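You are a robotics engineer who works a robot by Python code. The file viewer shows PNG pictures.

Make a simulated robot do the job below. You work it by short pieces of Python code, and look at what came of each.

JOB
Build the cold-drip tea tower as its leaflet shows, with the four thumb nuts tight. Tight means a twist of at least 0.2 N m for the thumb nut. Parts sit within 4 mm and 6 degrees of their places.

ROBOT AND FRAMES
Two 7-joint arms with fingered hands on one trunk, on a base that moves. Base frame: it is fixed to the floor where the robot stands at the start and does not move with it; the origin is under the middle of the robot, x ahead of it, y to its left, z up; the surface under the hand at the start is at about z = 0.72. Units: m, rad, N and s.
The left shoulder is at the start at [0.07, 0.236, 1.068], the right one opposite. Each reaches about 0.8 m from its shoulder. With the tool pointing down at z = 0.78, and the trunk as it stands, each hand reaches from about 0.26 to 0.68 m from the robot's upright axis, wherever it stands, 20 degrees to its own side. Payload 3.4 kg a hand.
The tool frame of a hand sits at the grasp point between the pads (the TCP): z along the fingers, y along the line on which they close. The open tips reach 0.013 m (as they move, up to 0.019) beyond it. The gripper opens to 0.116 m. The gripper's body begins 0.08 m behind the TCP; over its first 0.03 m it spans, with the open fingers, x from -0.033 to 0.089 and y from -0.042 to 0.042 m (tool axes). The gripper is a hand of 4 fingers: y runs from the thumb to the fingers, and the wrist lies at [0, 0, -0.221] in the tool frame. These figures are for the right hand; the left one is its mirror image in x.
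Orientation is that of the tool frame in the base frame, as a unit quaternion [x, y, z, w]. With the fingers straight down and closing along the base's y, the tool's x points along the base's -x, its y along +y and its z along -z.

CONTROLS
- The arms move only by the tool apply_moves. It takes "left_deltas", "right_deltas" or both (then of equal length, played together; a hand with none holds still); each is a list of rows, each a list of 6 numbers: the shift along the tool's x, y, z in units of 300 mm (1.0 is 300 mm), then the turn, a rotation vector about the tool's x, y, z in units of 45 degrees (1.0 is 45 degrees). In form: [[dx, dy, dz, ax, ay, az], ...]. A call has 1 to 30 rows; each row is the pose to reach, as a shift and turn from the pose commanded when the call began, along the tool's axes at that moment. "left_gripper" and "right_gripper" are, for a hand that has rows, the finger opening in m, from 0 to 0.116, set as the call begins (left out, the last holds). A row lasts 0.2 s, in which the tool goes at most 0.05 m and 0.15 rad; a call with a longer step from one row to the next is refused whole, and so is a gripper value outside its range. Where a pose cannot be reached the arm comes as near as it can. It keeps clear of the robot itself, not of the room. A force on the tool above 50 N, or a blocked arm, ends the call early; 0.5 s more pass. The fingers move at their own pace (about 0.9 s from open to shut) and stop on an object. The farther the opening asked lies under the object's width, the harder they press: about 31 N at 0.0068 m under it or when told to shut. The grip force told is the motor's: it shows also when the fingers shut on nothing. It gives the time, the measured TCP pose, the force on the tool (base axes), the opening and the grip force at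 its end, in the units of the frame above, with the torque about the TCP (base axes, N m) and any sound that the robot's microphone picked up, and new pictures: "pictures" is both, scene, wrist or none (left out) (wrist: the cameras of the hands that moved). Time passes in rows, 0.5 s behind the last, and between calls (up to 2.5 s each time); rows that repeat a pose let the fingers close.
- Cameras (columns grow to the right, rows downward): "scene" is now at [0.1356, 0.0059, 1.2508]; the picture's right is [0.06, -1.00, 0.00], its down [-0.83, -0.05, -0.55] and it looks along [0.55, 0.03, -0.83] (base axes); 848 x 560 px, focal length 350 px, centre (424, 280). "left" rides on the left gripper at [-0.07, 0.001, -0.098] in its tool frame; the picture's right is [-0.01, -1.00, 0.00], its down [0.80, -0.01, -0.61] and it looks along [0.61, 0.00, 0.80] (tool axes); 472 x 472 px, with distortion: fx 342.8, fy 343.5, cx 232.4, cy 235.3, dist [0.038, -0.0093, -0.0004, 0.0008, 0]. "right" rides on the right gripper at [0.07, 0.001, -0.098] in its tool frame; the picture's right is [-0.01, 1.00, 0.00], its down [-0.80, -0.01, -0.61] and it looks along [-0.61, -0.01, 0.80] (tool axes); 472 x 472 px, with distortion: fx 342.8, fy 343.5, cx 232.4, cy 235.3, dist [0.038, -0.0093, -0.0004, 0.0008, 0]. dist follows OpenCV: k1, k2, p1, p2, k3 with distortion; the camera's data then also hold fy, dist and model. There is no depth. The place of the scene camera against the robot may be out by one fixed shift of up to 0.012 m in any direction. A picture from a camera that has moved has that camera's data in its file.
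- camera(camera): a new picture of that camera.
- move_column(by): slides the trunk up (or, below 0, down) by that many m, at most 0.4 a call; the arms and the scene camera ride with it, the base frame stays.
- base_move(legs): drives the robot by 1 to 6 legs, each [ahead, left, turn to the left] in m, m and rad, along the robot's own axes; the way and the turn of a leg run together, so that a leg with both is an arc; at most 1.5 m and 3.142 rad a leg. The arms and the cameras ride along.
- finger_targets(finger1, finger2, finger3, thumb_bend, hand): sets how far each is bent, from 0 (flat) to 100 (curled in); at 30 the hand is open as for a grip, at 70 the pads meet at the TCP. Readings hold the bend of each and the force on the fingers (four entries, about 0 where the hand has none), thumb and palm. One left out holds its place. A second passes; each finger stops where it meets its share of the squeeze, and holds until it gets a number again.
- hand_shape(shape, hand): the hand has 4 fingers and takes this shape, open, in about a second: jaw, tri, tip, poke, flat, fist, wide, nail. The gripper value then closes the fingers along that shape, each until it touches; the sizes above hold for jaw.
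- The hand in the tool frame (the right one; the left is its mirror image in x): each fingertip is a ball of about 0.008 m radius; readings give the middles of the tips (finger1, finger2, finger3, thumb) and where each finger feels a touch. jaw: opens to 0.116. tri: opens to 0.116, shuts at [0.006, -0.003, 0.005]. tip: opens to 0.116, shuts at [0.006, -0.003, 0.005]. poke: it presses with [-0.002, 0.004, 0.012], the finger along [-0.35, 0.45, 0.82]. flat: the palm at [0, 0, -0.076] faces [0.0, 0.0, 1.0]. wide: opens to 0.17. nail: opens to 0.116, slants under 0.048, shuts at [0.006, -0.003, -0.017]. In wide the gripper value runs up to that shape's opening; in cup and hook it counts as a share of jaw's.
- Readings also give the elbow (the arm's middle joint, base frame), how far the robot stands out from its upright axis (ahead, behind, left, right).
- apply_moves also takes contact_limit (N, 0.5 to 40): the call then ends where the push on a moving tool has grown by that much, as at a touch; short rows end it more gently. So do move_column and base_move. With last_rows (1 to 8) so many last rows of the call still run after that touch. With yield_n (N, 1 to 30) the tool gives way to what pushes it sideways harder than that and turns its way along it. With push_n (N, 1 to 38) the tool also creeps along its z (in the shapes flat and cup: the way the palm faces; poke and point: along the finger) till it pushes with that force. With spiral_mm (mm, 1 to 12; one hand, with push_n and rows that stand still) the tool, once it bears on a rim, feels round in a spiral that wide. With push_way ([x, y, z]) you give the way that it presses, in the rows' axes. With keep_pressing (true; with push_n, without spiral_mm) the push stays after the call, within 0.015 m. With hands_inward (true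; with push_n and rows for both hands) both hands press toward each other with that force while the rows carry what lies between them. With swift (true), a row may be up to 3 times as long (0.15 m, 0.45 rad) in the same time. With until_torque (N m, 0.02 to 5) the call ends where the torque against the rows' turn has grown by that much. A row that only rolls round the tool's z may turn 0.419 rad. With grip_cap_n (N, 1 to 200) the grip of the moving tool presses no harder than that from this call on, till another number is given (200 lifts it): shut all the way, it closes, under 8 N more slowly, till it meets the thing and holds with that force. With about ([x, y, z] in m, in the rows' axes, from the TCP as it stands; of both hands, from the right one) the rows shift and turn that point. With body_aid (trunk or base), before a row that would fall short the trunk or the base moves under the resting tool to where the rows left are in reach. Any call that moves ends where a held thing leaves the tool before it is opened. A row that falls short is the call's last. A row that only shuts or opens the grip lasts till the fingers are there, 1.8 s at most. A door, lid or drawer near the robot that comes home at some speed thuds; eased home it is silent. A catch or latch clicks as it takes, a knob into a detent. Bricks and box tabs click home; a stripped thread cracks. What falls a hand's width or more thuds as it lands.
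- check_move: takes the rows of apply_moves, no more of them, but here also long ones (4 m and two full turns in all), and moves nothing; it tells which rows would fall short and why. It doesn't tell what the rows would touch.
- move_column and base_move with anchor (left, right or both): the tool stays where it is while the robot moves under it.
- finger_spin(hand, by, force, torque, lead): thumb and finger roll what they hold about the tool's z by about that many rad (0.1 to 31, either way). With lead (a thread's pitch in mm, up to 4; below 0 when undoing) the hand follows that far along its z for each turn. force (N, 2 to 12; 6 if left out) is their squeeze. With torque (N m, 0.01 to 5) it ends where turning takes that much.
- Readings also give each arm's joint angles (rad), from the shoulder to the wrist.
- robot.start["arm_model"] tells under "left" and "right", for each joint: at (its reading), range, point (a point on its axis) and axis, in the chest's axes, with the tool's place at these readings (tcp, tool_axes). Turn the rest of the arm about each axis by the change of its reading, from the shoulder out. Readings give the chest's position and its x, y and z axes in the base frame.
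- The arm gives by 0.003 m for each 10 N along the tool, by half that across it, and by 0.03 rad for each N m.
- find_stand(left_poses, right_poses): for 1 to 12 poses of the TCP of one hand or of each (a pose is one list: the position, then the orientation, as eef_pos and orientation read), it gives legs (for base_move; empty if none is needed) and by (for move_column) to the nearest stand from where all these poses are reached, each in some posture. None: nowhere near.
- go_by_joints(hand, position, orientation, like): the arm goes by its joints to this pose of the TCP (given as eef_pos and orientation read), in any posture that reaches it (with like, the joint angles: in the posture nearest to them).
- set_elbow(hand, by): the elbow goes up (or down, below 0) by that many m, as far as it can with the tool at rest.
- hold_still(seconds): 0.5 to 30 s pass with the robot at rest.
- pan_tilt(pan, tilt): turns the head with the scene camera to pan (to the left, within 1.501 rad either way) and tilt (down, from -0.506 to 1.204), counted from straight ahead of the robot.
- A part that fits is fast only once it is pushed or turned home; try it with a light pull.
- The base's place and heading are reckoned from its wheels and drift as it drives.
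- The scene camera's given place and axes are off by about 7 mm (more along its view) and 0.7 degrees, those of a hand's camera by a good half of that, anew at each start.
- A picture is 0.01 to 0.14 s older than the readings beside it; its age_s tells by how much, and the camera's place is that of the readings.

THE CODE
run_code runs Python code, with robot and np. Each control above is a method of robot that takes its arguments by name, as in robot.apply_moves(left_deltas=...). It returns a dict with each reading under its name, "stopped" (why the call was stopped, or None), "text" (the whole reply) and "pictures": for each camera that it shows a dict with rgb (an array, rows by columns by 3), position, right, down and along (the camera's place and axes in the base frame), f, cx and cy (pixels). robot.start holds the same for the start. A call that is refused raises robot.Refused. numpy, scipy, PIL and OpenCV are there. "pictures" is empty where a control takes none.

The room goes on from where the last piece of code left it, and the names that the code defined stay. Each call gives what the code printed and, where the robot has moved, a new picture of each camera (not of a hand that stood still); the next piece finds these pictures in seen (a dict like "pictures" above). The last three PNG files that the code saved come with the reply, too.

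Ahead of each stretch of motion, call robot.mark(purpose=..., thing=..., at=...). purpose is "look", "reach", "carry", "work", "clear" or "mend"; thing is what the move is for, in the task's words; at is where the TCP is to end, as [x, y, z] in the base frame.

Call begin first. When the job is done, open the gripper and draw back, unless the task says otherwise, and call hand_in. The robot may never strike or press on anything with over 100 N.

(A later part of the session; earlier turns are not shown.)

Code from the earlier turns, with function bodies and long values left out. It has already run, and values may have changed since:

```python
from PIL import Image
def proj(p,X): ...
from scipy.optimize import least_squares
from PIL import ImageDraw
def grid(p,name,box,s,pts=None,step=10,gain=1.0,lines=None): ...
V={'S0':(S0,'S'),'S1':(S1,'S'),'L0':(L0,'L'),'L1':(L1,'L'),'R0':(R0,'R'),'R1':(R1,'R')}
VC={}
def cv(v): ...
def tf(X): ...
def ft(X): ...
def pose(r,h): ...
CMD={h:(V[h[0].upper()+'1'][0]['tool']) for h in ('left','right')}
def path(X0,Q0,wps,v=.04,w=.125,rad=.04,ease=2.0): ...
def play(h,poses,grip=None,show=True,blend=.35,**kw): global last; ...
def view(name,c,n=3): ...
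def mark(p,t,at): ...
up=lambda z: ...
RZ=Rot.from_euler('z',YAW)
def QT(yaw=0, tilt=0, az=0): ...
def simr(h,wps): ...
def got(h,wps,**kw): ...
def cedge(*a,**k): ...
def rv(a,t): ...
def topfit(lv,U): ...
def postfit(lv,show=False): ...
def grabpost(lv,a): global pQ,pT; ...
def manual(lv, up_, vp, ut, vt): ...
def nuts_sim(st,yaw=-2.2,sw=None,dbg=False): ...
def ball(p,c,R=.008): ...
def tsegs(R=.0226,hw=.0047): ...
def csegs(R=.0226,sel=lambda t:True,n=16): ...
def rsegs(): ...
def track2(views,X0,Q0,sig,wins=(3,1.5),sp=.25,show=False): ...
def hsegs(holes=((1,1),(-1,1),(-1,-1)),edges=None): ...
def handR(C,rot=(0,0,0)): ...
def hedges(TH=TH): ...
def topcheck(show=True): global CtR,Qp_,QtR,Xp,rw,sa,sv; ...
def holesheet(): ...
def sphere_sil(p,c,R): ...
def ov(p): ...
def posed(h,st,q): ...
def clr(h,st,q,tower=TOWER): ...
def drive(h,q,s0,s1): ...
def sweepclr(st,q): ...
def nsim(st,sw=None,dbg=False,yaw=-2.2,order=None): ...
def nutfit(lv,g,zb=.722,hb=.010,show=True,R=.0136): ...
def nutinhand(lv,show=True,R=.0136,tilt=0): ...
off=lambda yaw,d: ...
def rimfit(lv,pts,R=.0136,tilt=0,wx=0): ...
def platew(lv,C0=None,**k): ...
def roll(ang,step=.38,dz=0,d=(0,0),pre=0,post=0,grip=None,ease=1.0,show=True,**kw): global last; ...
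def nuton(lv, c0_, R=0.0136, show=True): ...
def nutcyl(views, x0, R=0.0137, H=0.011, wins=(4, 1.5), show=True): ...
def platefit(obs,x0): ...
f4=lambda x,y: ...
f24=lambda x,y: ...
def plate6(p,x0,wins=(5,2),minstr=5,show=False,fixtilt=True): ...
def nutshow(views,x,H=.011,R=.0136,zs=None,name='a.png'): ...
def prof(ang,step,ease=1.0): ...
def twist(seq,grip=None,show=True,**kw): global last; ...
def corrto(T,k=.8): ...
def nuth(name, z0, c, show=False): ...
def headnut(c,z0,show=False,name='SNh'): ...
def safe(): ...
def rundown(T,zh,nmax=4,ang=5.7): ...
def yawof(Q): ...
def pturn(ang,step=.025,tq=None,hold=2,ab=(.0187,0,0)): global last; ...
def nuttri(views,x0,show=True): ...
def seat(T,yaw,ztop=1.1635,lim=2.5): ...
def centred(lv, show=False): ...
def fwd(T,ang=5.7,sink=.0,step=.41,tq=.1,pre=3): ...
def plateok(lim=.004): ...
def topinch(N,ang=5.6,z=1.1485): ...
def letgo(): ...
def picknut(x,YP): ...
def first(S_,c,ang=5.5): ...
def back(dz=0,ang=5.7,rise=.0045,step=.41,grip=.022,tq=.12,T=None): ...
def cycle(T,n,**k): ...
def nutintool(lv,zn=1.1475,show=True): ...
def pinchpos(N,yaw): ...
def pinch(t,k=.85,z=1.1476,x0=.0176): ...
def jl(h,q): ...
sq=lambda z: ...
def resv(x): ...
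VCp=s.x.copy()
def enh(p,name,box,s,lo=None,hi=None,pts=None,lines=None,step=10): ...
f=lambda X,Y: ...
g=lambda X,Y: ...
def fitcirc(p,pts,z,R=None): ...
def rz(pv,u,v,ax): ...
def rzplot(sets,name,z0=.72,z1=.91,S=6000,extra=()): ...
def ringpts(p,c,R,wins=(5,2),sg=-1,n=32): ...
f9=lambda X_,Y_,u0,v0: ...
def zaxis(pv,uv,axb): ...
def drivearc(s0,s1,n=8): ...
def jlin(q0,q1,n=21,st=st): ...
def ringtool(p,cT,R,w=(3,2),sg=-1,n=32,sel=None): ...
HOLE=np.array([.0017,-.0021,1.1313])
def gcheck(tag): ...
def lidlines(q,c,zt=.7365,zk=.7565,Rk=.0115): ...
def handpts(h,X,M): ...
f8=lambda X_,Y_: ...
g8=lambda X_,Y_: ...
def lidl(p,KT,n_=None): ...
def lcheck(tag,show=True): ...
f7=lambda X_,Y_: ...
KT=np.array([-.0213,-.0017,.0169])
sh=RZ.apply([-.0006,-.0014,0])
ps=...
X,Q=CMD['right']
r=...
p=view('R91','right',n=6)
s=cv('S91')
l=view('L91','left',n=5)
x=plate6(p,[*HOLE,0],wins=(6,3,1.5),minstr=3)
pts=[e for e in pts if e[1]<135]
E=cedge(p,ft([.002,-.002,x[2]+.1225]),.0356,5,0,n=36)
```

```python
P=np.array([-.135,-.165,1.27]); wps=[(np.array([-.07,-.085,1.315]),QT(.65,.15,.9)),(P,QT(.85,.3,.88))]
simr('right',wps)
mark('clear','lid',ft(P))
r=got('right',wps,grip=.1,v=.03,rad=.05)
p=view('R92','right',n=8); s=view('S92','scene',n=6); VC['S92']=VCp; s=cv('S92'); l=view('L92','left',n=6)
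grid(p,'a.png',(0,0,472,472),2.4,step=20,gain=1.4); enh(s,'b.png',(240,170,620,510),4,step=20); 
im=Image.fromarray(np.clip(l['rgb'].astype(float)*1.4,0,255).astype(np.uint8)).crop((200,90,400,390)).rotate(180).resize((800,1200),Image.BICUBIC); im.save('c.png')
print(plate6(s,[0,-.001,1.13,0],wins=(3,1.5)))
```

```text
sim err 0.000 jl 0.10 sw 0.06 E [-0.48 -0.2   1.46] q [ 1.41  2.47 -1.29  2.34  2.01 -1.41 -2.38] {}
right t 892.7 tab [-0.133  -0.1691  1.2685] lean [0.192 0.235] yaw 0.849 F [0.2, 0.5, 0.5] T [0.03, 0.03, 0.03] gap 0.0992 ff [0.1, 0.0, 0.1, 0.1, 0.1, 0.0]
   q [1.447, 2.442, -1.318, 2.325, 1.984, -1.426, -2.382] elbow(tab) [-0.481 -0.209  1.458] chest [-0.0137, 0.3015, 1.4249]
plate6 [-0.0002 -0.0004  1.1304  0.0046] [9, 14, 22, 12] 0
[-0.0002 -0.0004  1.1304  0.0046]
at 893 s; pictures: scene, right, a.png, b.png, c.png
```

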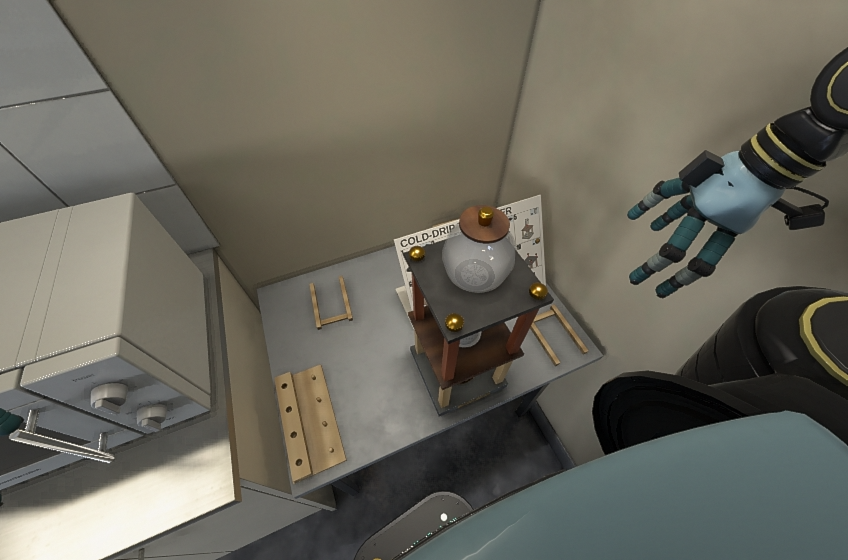

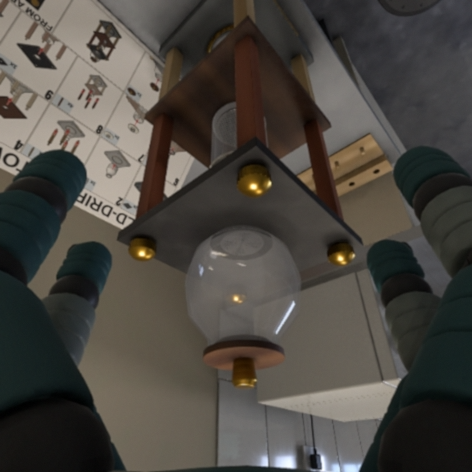

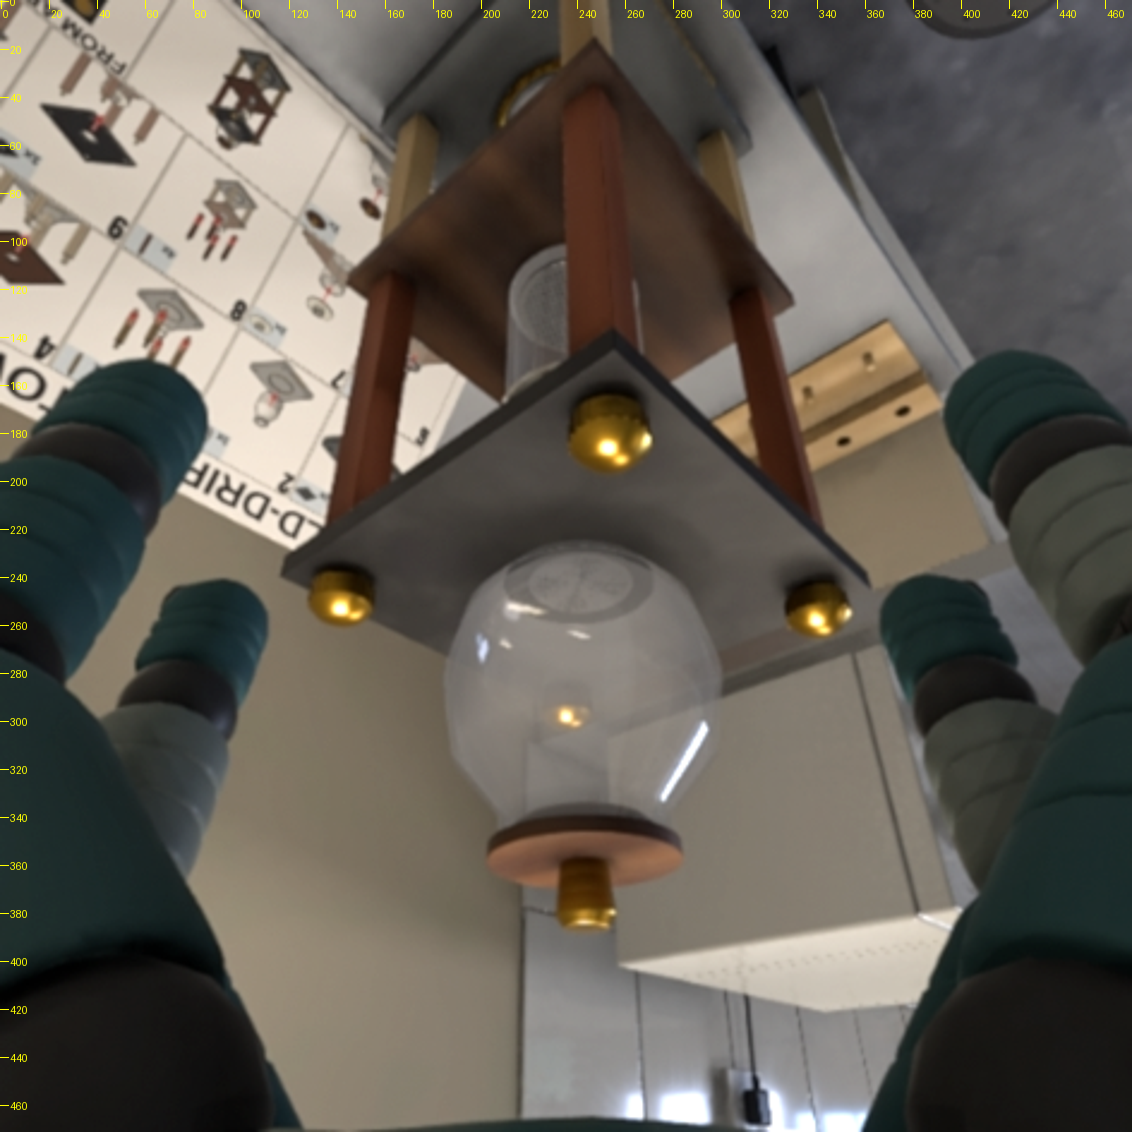

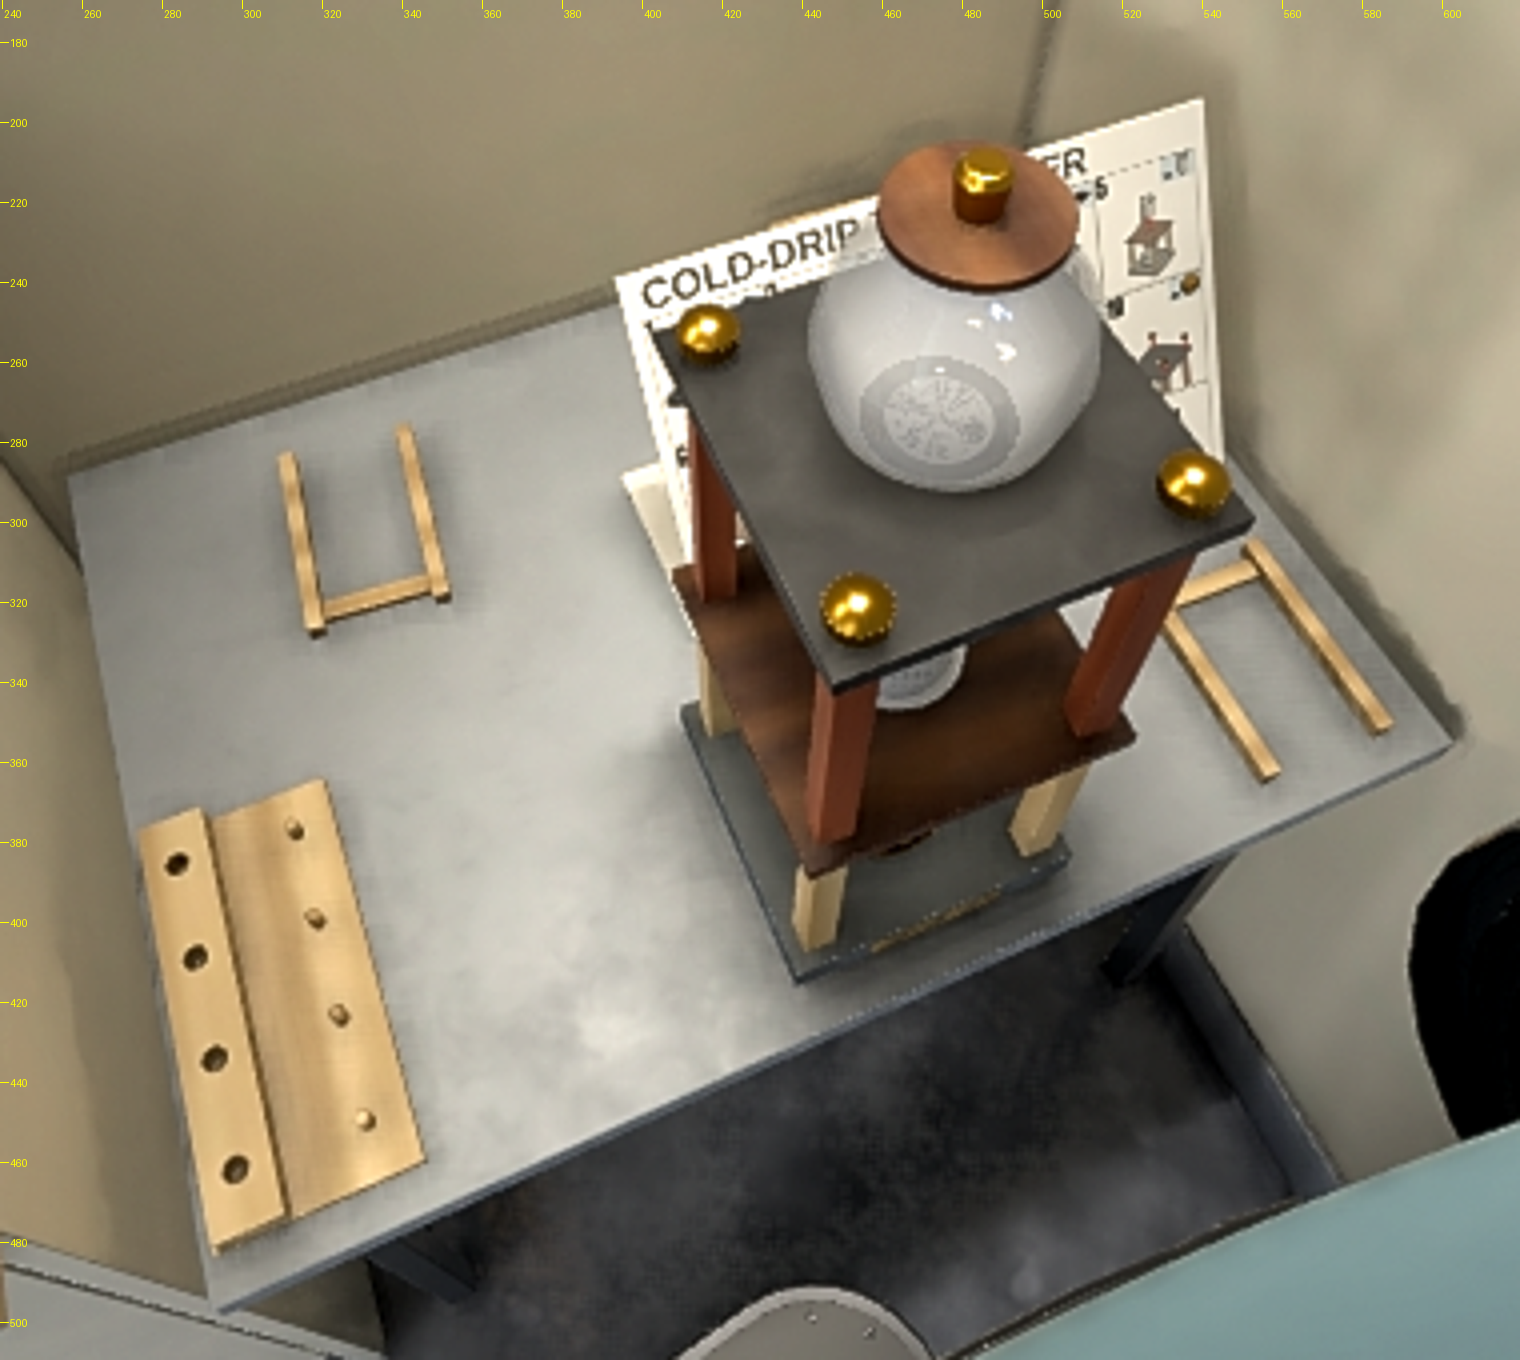

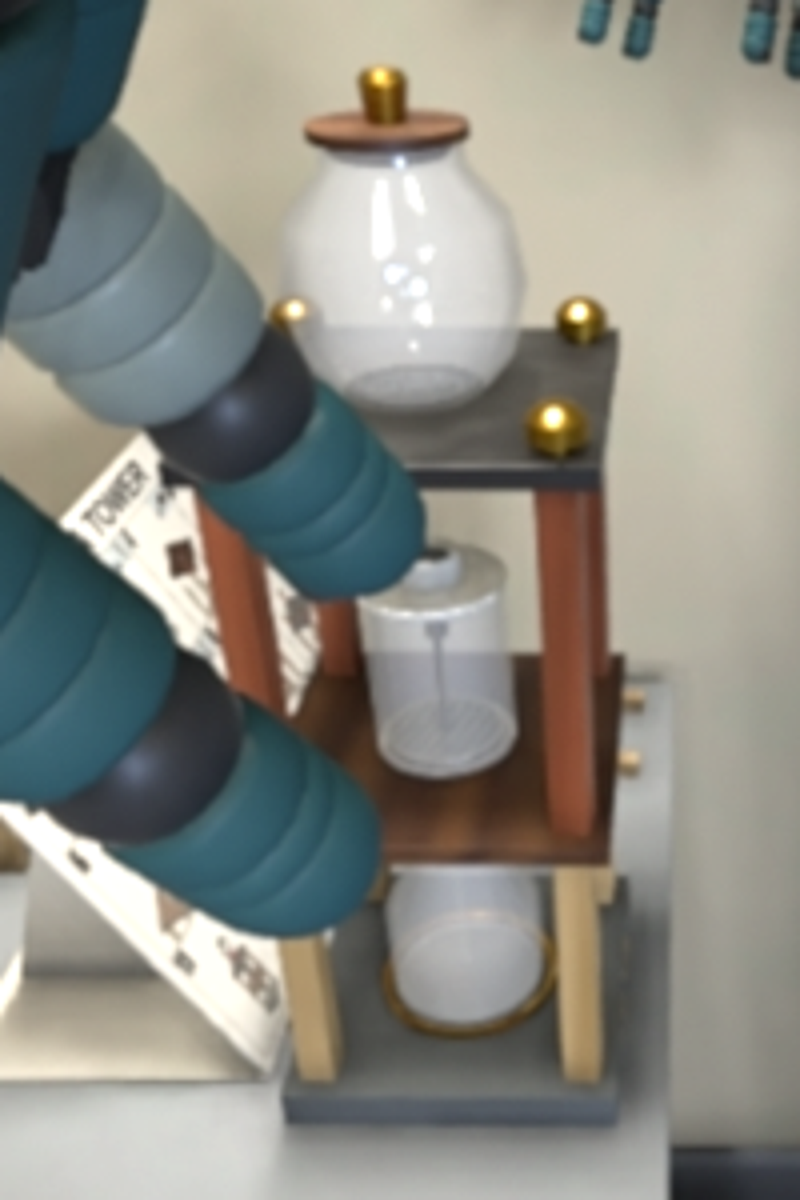

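```python
M=Image.new('RGB',(4*450,2*450))
items=[('L71',(.075,.075,.93)),('L71',(-.075,.075,.93)),('L72',(.075,.075,.93)),('R92',(-.075,-.075,.93)),('L71',(.075,.075,.745)),('L71',(-.075,.075,.745)),('R84',(.075,-.075,.745)),('L72',(-.075,.075,.745))]
for i,(k,c) in enumerate(items):
    q=cv(k); C=np.array(c); u,v=proj(q,ft(C))[0]; h=25
    sq=[proj(q,np.array([ft(C+[a*.0095,b*.0095,0]) for a,b in((1,1),(1,-1),(-1,-1),(-1,1),(1,1))]))+[0,-16]]
    grid(q,'/tmp/t.png',(int(u)-h,int(v)-h,int(u)+h,int(v)+h),9,step=10,gain=1.7,lines=sq); im=Image.open('/tmp/t.png'); ImageDraw.Draw(im).text((300,430),k+str(c),fill=(0,255,255)); M.paste(im,((i%4)*450,(i//4)*450))
M.save('a.png')
# the posts as they stood in their rack at the start
cand=[]
for k in V:
    q=cv(k); X=ft([.0548,.385,.9]); d=X-q['position']
    if d@q['along']>.05 and k[0]=='L':
        u,v=proj(q,X)[0]
        if 30<u<440 and 30<v<440: cand.append((round(float(np.linalg.norm(d)),2),k))
print(sorted(cand))
```

```text
[(0.12, 'L53'), (0.12, 'L54'), (0.17, 'L52'), (0.18, 'LA'), (0.19, 'L15'), (0.2, 'L60'), (0.23, 'L61'), (0.24, 'L6'), (0.24, 'L7'), (0.24, 'L8'), (0.25, 'L51'), (0.25, 'LB'), (0.27, 'L5'), (0.27, 'L62'), (0.27, 'L63')]
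at 893 s; pictures: t.png, a.png
```

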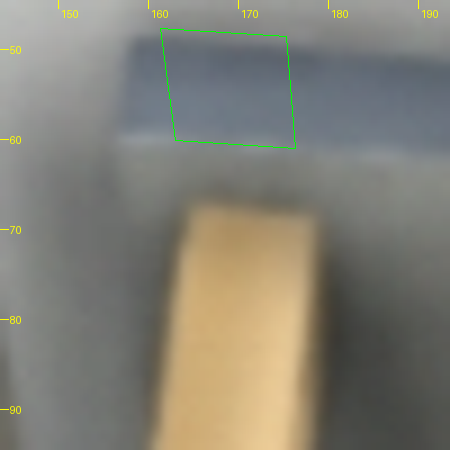

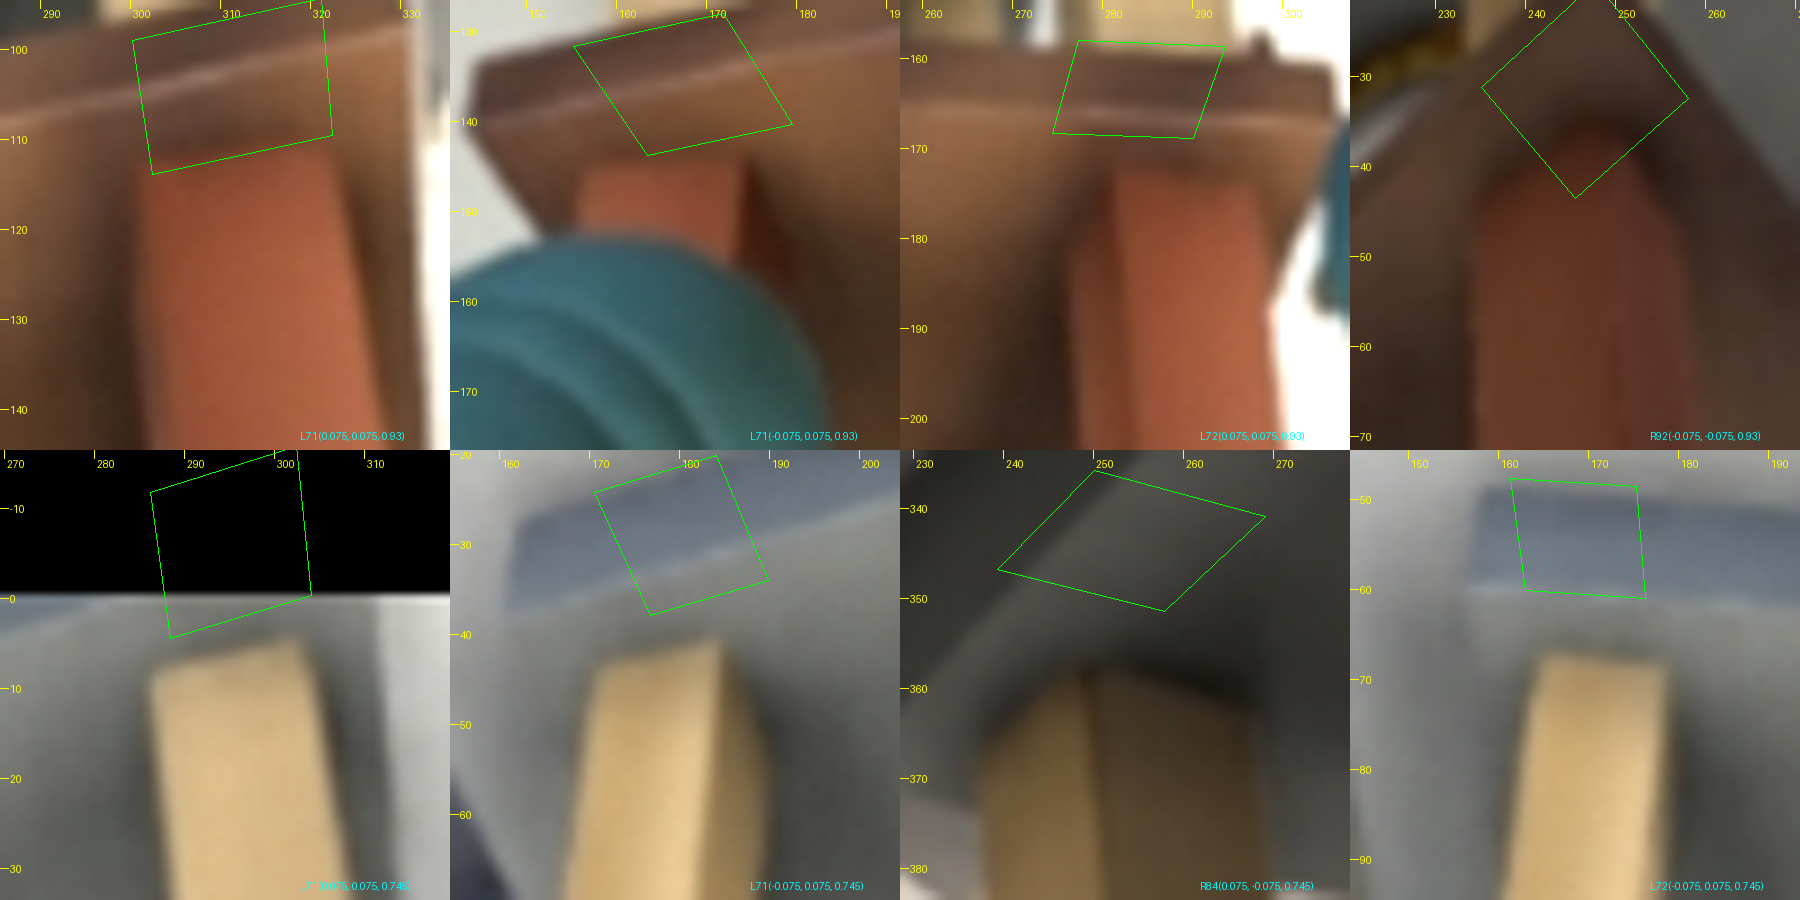

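```python
ks=['L5','L6','LA','L15','L19','L25','L51','L52','L53','L55','L58','L60']
M=Image.new('RGB',(4*472,3*472))
for i,k in enumerate(ks):
    im=Image.fromarray(np.clip(V[k][0]['rgb'].astype(float)*1.4,0,255).astype(np.uint8)); ImageDraw.Draw(im).text((5,5),k,fill=(0,255,255)); M.paste(im,((i%4)*472,(i//4)*472))
M.save('a.png')
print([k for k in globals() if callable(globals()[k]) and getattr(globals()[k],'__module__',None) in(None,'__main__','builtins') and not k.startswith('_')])
```

```text
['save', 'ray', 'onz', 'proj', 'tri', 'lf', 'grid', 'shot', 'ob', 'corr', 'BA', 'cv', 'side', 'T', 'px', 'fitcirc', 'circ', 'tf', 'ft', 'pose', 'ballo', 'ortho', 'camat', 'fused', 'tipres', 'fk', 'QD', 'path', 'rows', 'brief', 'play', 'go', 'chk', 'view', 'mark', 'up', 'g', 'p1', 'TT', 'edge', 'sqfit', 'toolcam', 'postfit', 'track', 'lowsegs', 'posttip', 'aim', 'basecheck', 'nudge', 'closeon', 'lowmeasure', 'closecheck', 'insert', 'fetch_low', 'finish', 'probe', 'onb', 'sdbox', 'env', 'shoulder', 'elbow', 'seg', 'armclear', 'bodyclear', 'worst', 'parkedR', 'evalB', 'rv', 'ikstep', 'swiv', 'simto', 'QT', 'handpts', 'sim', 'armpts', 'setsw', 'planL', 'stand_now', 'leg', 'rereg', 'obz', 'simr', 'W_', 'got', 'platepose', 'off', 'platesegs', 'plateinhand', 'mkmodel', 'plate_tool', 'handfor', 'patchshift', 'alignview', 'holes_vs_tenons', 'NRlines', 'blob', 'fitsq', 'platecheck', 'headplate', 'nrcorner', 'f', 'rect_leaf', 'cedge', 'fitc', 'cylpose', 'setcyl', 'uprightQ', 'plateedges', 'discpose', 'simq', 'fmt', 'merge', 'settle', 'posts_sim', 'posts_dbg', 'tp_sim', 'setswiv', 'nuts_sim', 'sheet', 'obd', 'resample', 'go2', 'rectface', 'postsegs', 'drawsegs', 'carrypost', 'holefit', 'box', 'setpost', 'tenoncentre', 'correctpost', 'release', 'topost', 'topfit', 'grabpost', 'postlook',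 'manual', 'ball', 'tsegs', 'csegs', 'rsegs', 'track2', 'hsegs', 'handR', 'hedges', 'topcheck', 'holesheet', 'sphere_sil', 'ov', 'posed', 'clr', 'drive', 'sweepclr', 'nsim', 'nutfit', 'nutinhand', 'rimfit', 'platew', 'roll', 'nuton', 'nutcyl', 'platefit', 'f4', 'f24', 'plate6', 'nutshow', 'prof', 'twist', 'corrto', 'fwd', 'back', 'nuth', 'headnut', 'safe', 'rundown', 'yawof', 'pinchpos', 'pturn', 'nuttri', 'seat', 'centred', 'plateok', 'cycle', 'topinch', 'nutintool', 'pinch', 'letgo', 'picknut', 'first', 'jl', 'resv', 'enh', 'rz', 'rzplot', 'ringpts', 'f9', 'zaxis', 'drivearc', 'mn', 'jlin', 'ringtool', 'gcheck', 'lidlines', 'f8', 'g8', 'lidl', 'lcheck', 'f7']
at 893 s; pictures: a.png
```

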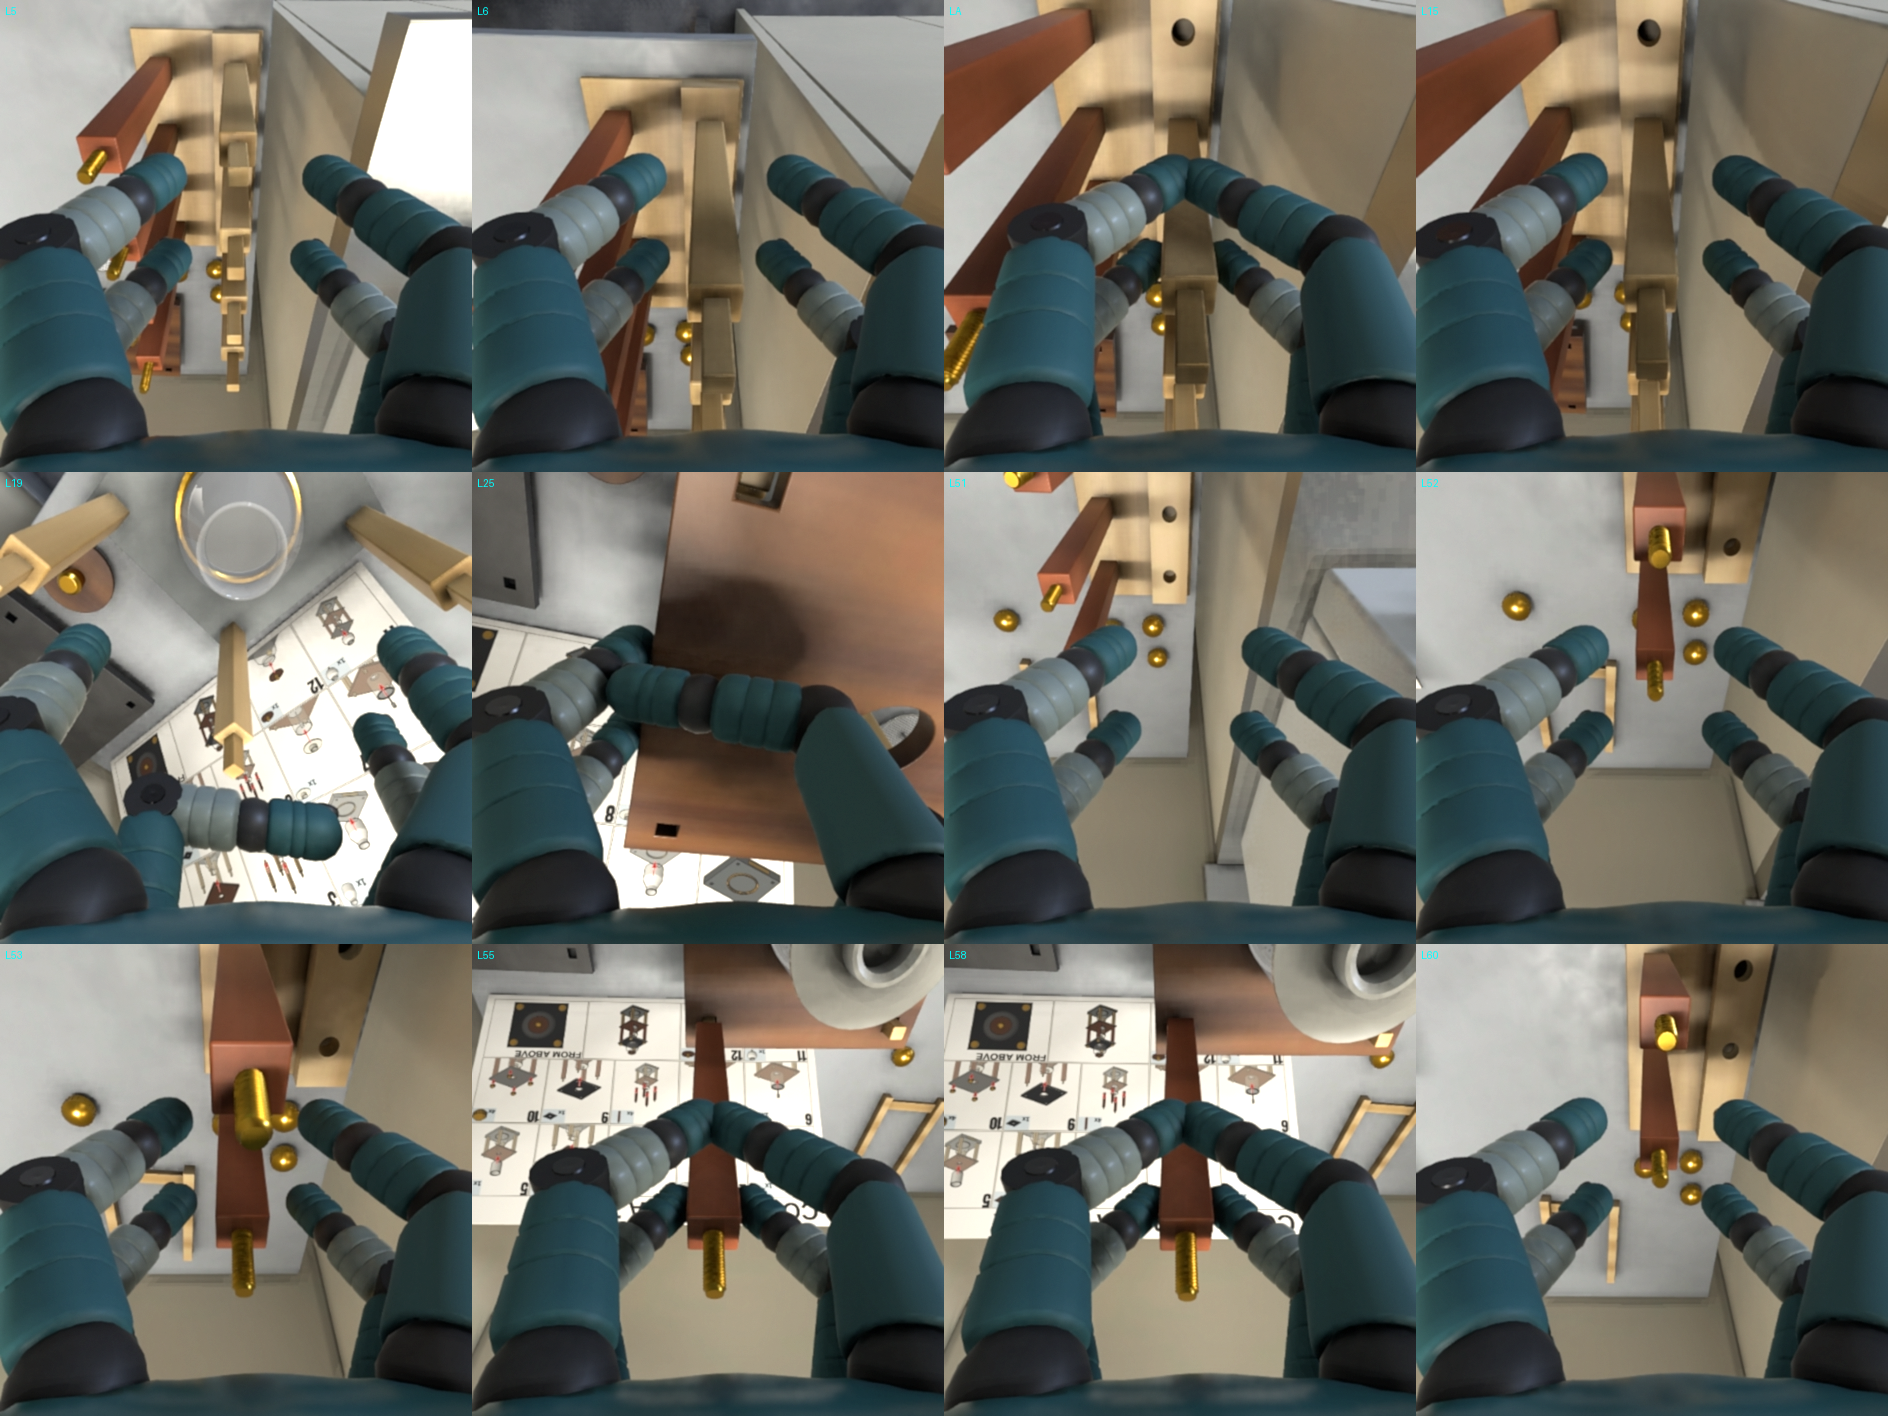

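```python
from scipy.ndimage import map_coordinates
def poststrip(q,ab,z0,z1,half=.024,n=241,m=60):
    C=tf(q['position']); d=np.array(ab)-C[:2]; az=np.arctan2(d[1],d[0]); t=np.array([np.sin(az),-np.cos(az)])  # t: to the right as seen upright
    ss=np.linspace(-half,half,n); zs=np.linspace(z1,z0,m)
    P=np.array([[ft([*(np.array(ab)+s_*t),z]) for s_ in(-half,half)] for z in zs]); P=P[:,:1]+(P[:,1:]-P[:,:1])*np.linspace(0,1,n)[None,:,None]
    uv=proj(q,P.reshape(-1,3)); im=np.stack([map_coordinates(q['rgb'][...,c].astype(float),[uv[:,1],uv[:,0]],order=3,mode='nearest') for c in range(3)],-1).reshape(m,n,3)
    return im,ss,az,np.linalg.norm(d)
POSTS={'FL':(.075,.075),'FR':(.075,-.075),'NL':(-.075,.075),'NR':(-.075,-.075)}
def stripsheet(items,name,cols=6):
    M=Image.new('RGB',(cols*305,((len(items)+cols-1)//cols)*380),'white')
    for i,(k,pn,z0,z1) in enumerate(items):
        im,ss,az,D=poststrip(cv(k),POSTS[pn],z0,z1,n=301,m=340); g_=255/np.percentile(im[:,110:190].max(2),98)*.8
        I=Image.fromarray(np.clip(im*g_,0,255).astype(np.uint8)); d=ImageDraw.Draw(I)
        for s_ in np.arange(-.02,.0201,.005): x_=(s_+.024)/.048*300; d.line([x_,0,x_,8],fill=(0,255,0))
        M.paste(I,((i%cols)*305,(i//cols)*380)); ImageDraw.Draw(M).text(((i%cols)*305+4,(i//cols)*380+345),'%s %s az %.1f D %.2f z %.2f-%.2f'%(k,pn,np.degrees(az),D,z0,z1),fill=0)
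    M.save(name)
stripsheet([(k,pn,.92,1.13) for k in('L71','L72','R92') for pn in POSTS]+[(k,pn,.92,1.13) for k in('S92','L92') for pn in POSTS],'a.png',cols=4)
```

```text
at 893 s; pictures: a.png
```

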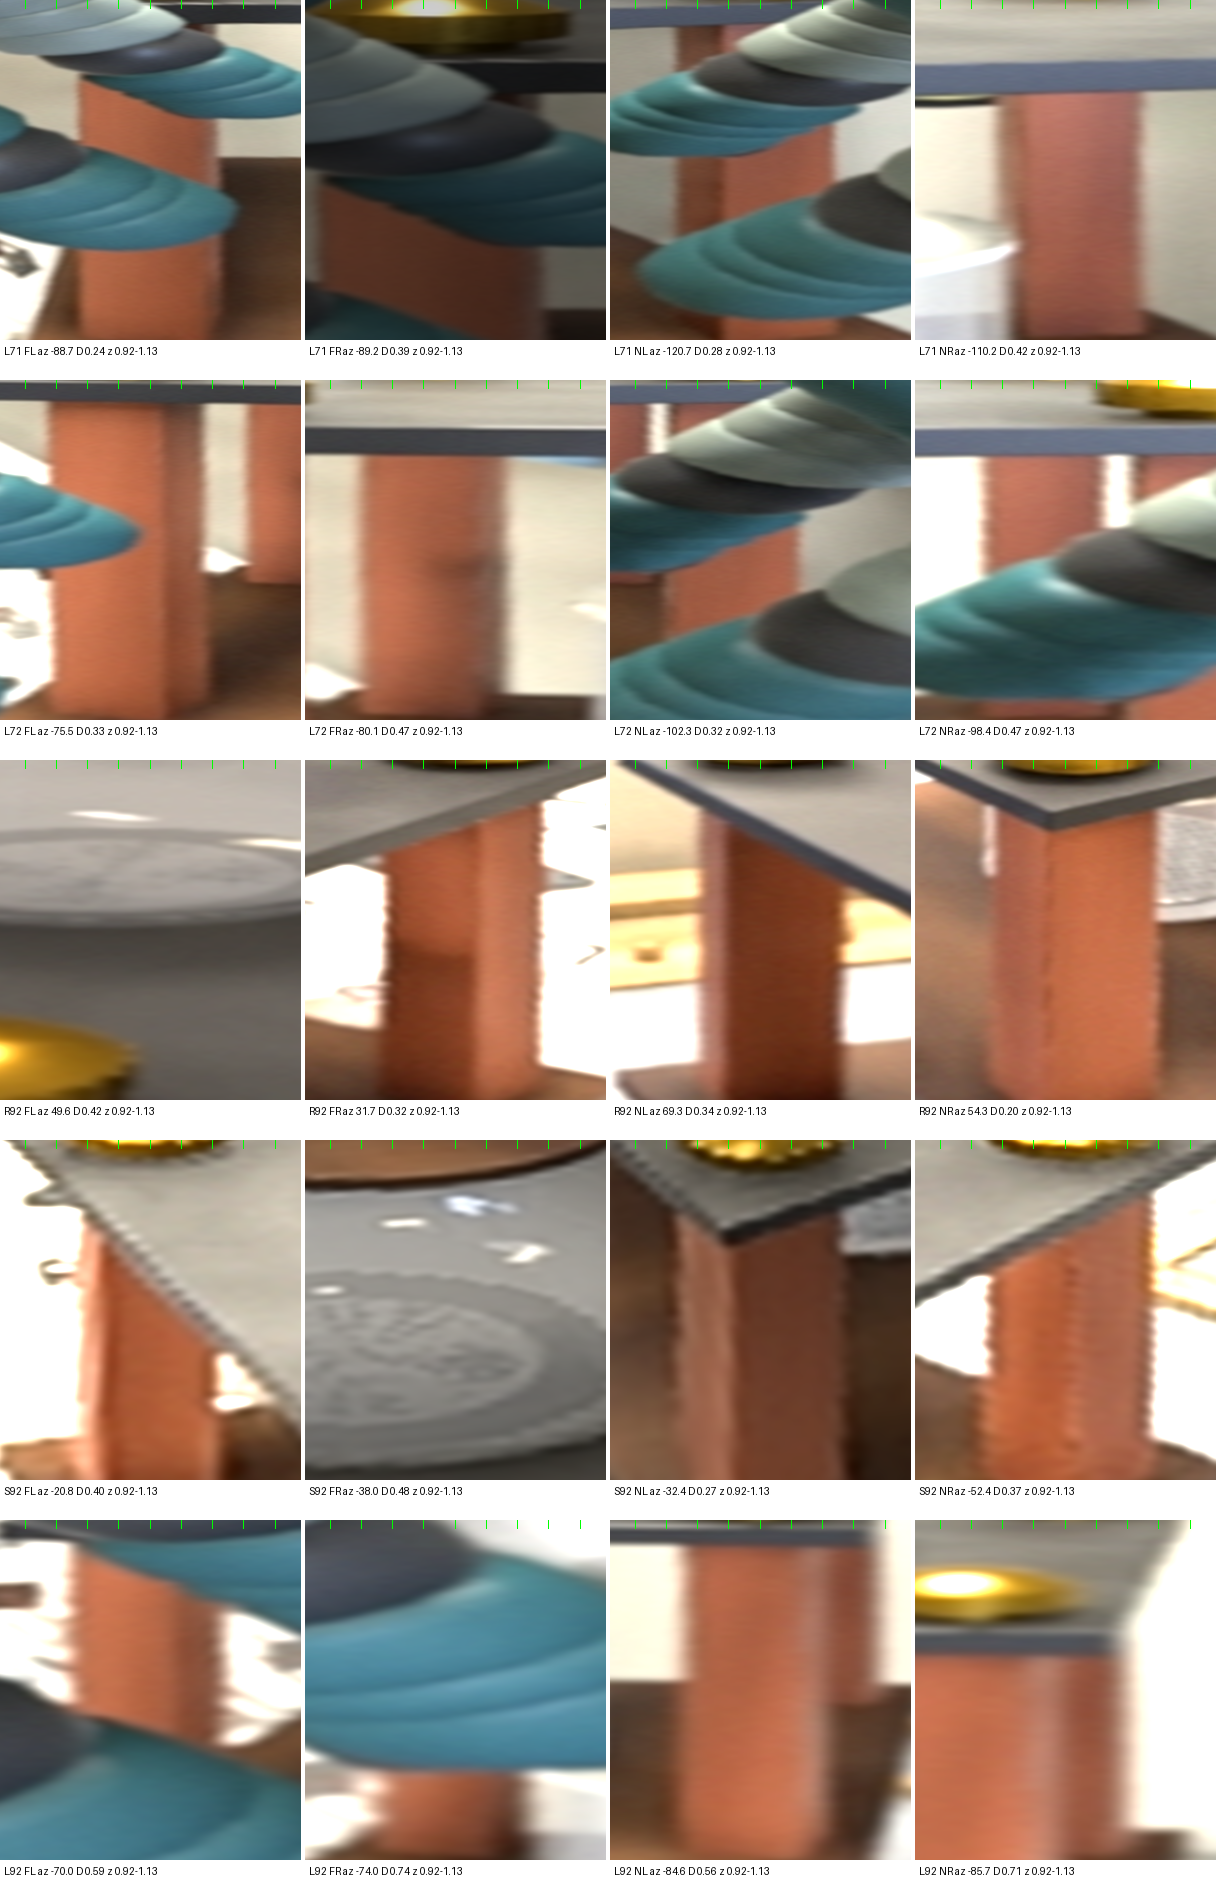

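```python
from scipy.ndimage import gaussian_filter1d
def postyaw(k,pn,z0,z1,g0=-6,w0=.02,show=None,lin=True,half=.024):
    q=cv(k); im,ss,az,D=poststrip(q,POSTS[pn],z0,z1,half=half,n=481,m=80)
    L=(np.clip(im,0,255)/255)**(2.2 if lin else 1); pr=L.mean(0); px=np.linalg.norm(q['position']-ft([*POSTS[pn],(z0+z1)/2]))/343
    gr=np.linalg.norm(gaussian_filter1d(pr,3,axis=0,order=1),axis=1)
    def model(c,psi,w,r=.001):
        out=[]
        for j in range(4):
            an=psi+np.pi/4+j*np.pi/2-az; R=(w/2-r)*np.sqrt(2); x_,y_=R*np.cos(an),c-R*np.sin(an); out.append((x_,y_,an))
        s_=[y_*D/(D+x_) for x_,y_,_ in out]; j=int(np.argmin([o[0] for o in out])); x_,y_,an=out[j]
        return np.array([min(s_)-r,(y_-r*np.sin(an))*D/(D+x_+r*np.cos(an)),max(s_)+r])
    # coarse centre from the two outer edges
    best=max(np.arange(-.007,.007,.0001),key=lambda c:np.sqrt(np.interp(model(c,np.radians(g0),w0)[[0,2]],ss,gr)).sum())
    e=[]
    for s0,win in zip(model(best,np.radians(g0),w0),(.0013,.002,.0013)):
        i=np.where(abs(ss-s0)<win)[0]; j=i[np.argmax(gr[i])]; e.append(ss[j])
    e=np.array(e); s_=least_squares(lambda x:(model(x[0],x[1],x[2])-e)*1e3,[best,np.radians(g0),w0],x_scale=[1e-3,.05,1e-3])
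    if show is not None: show.append((im,ss,e,'%s %s %.2f-%.2f psi %.1f w %.1f'%(k,pn,z0,z1,np.degrees(s_.x[1]),s_.x[2]*1e3),gr))
    return np.degrees(s_.x[1]),s_.x[2]*1e3,px*1e3
def showyaw(S_,name,cols=4):
    M=Image.new('RGB',(cols*485,((len(S_)+cols-1)//cols)*240),'white')
    for i,(im,ss,e,t,gr) in enumerate(S_):
        g_=255/np.percentile(im[:,180:300].max(2),98)*.8; I=Image.fromarray(np.clip(im*g_,0,255).astype(np.uint8)).resize((481,130)); ox,oy=(i%cols)*485,(i//cols)*240; M.paste(I,(ox,oy)); d=ImageDraw.Draw(M)
        for s_ in e: x_=ox+(s_-ss[0])/(ss[-1]-ss[0])*480; d.line([x_,oy+110,x_,oy+215],fill=(0,200,0))
        gg=np.sqrt(gr/gr.max()); d.line([(ox+j,oy+215-80*v) for j,v in enumerate(gg)],fill=0); d.text((ox+4,oy+220),t,fill=0)
    M.save(name)
S_=[]
for a in [('L72','FL',1.06,1.11),('L72','FL',.95,1.0),('L72','FR',.95,1.08),('L71','NL',1.01,1.03),('R92','FR',.95,1.0),('R92','FR',1.02,1.06),('R92','NL',.96,1.04),('R92','NR',.95,1.04),('S92','NL',.95,1.05),('S92','NR',.98,1.04),('S92','FL',.95,1.0),('L92','FL',1.02,1.05),
          ('L71','NL',.77,.85),('L72','FL',.77,.85),('L72','NL',.77,.85),('R84','FR',.76,.80)]:
    print(a,np.round(postyaw(*a,g0=-6 if a[2]>.9 else -1,show=S_),1),np.round(postyaw(*a,g0=-6 if a[2]>.9 else -1,lin=False),1))
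showyaw(S_,'a.png')
```

```text
('L72', 'FL', 1.06, 1.11) [-7.4 20.   1. ] [-6.3 19.7  1. ]
('L72', 'FL', 0.95, 1.0) [-7.3 19.8  1.1] [-7.8 19.6  1.1]
('L72', 'FR', 0.95, 1.08) [ 0.5 21.2  1.5] [-3.1 19.8  1.5]
('L71', 'NL', 1.01, 1.03) [-5.  19.7  1. ] [-5.7 19.5  1. ]
('R92', 'FR', 0.95, 1.0) [-3.7 20.3  1.4] [-4.5 19.4  1.4]
('R92', 'FR', 1.02, 1.06) [-2.9 20.1  1.3] [-3.1 19.4  1.3]
('R92', 'NL', 0.96, 1.04) [-7.7 20.4  1.4] [-7.3 19.6  1.4]
('R92', 'NR', 0.95, 1.04) [-6.5 19.4  1.2] [-6.5 19.6  1.2]
('S92', 'NL', 0.95, 1.05) [-6.1 19.9  1.9] [-5.1 20.1  1.9]
('S92', 'NR', 0.98, 1.04) [ 1.1 20.5  2.1] [-7.1 19.8  2.1]
('S92', 'FL', 0.95, 1.0) [-7.1 20.4  2.2] [-6.9 19.6  2.2]
('L92', 'FL', 1.02, 1.05) [-8.9 19.9  2. ] [-6.7 19.3  2. ]
('L71', 'NL', 0.77, 0.85) [-2.7 19.4  1.4] [-3.1 19.7  1.4]
('L72', 'FL', 0.77, 0.85) [-1.1 20.5  1.4] [-0.8 20.9  1.4]
('L72', 'NL', 0.77, 0.85) [-4.2 19.2  1.4] [-3.4 19.8  1.4]
('R84', 'FR', 0.76, 0.8) [-1.2 19.7  0.9] [-1.8 19.4  0.9]
at 893 s; pictures: a.png
```

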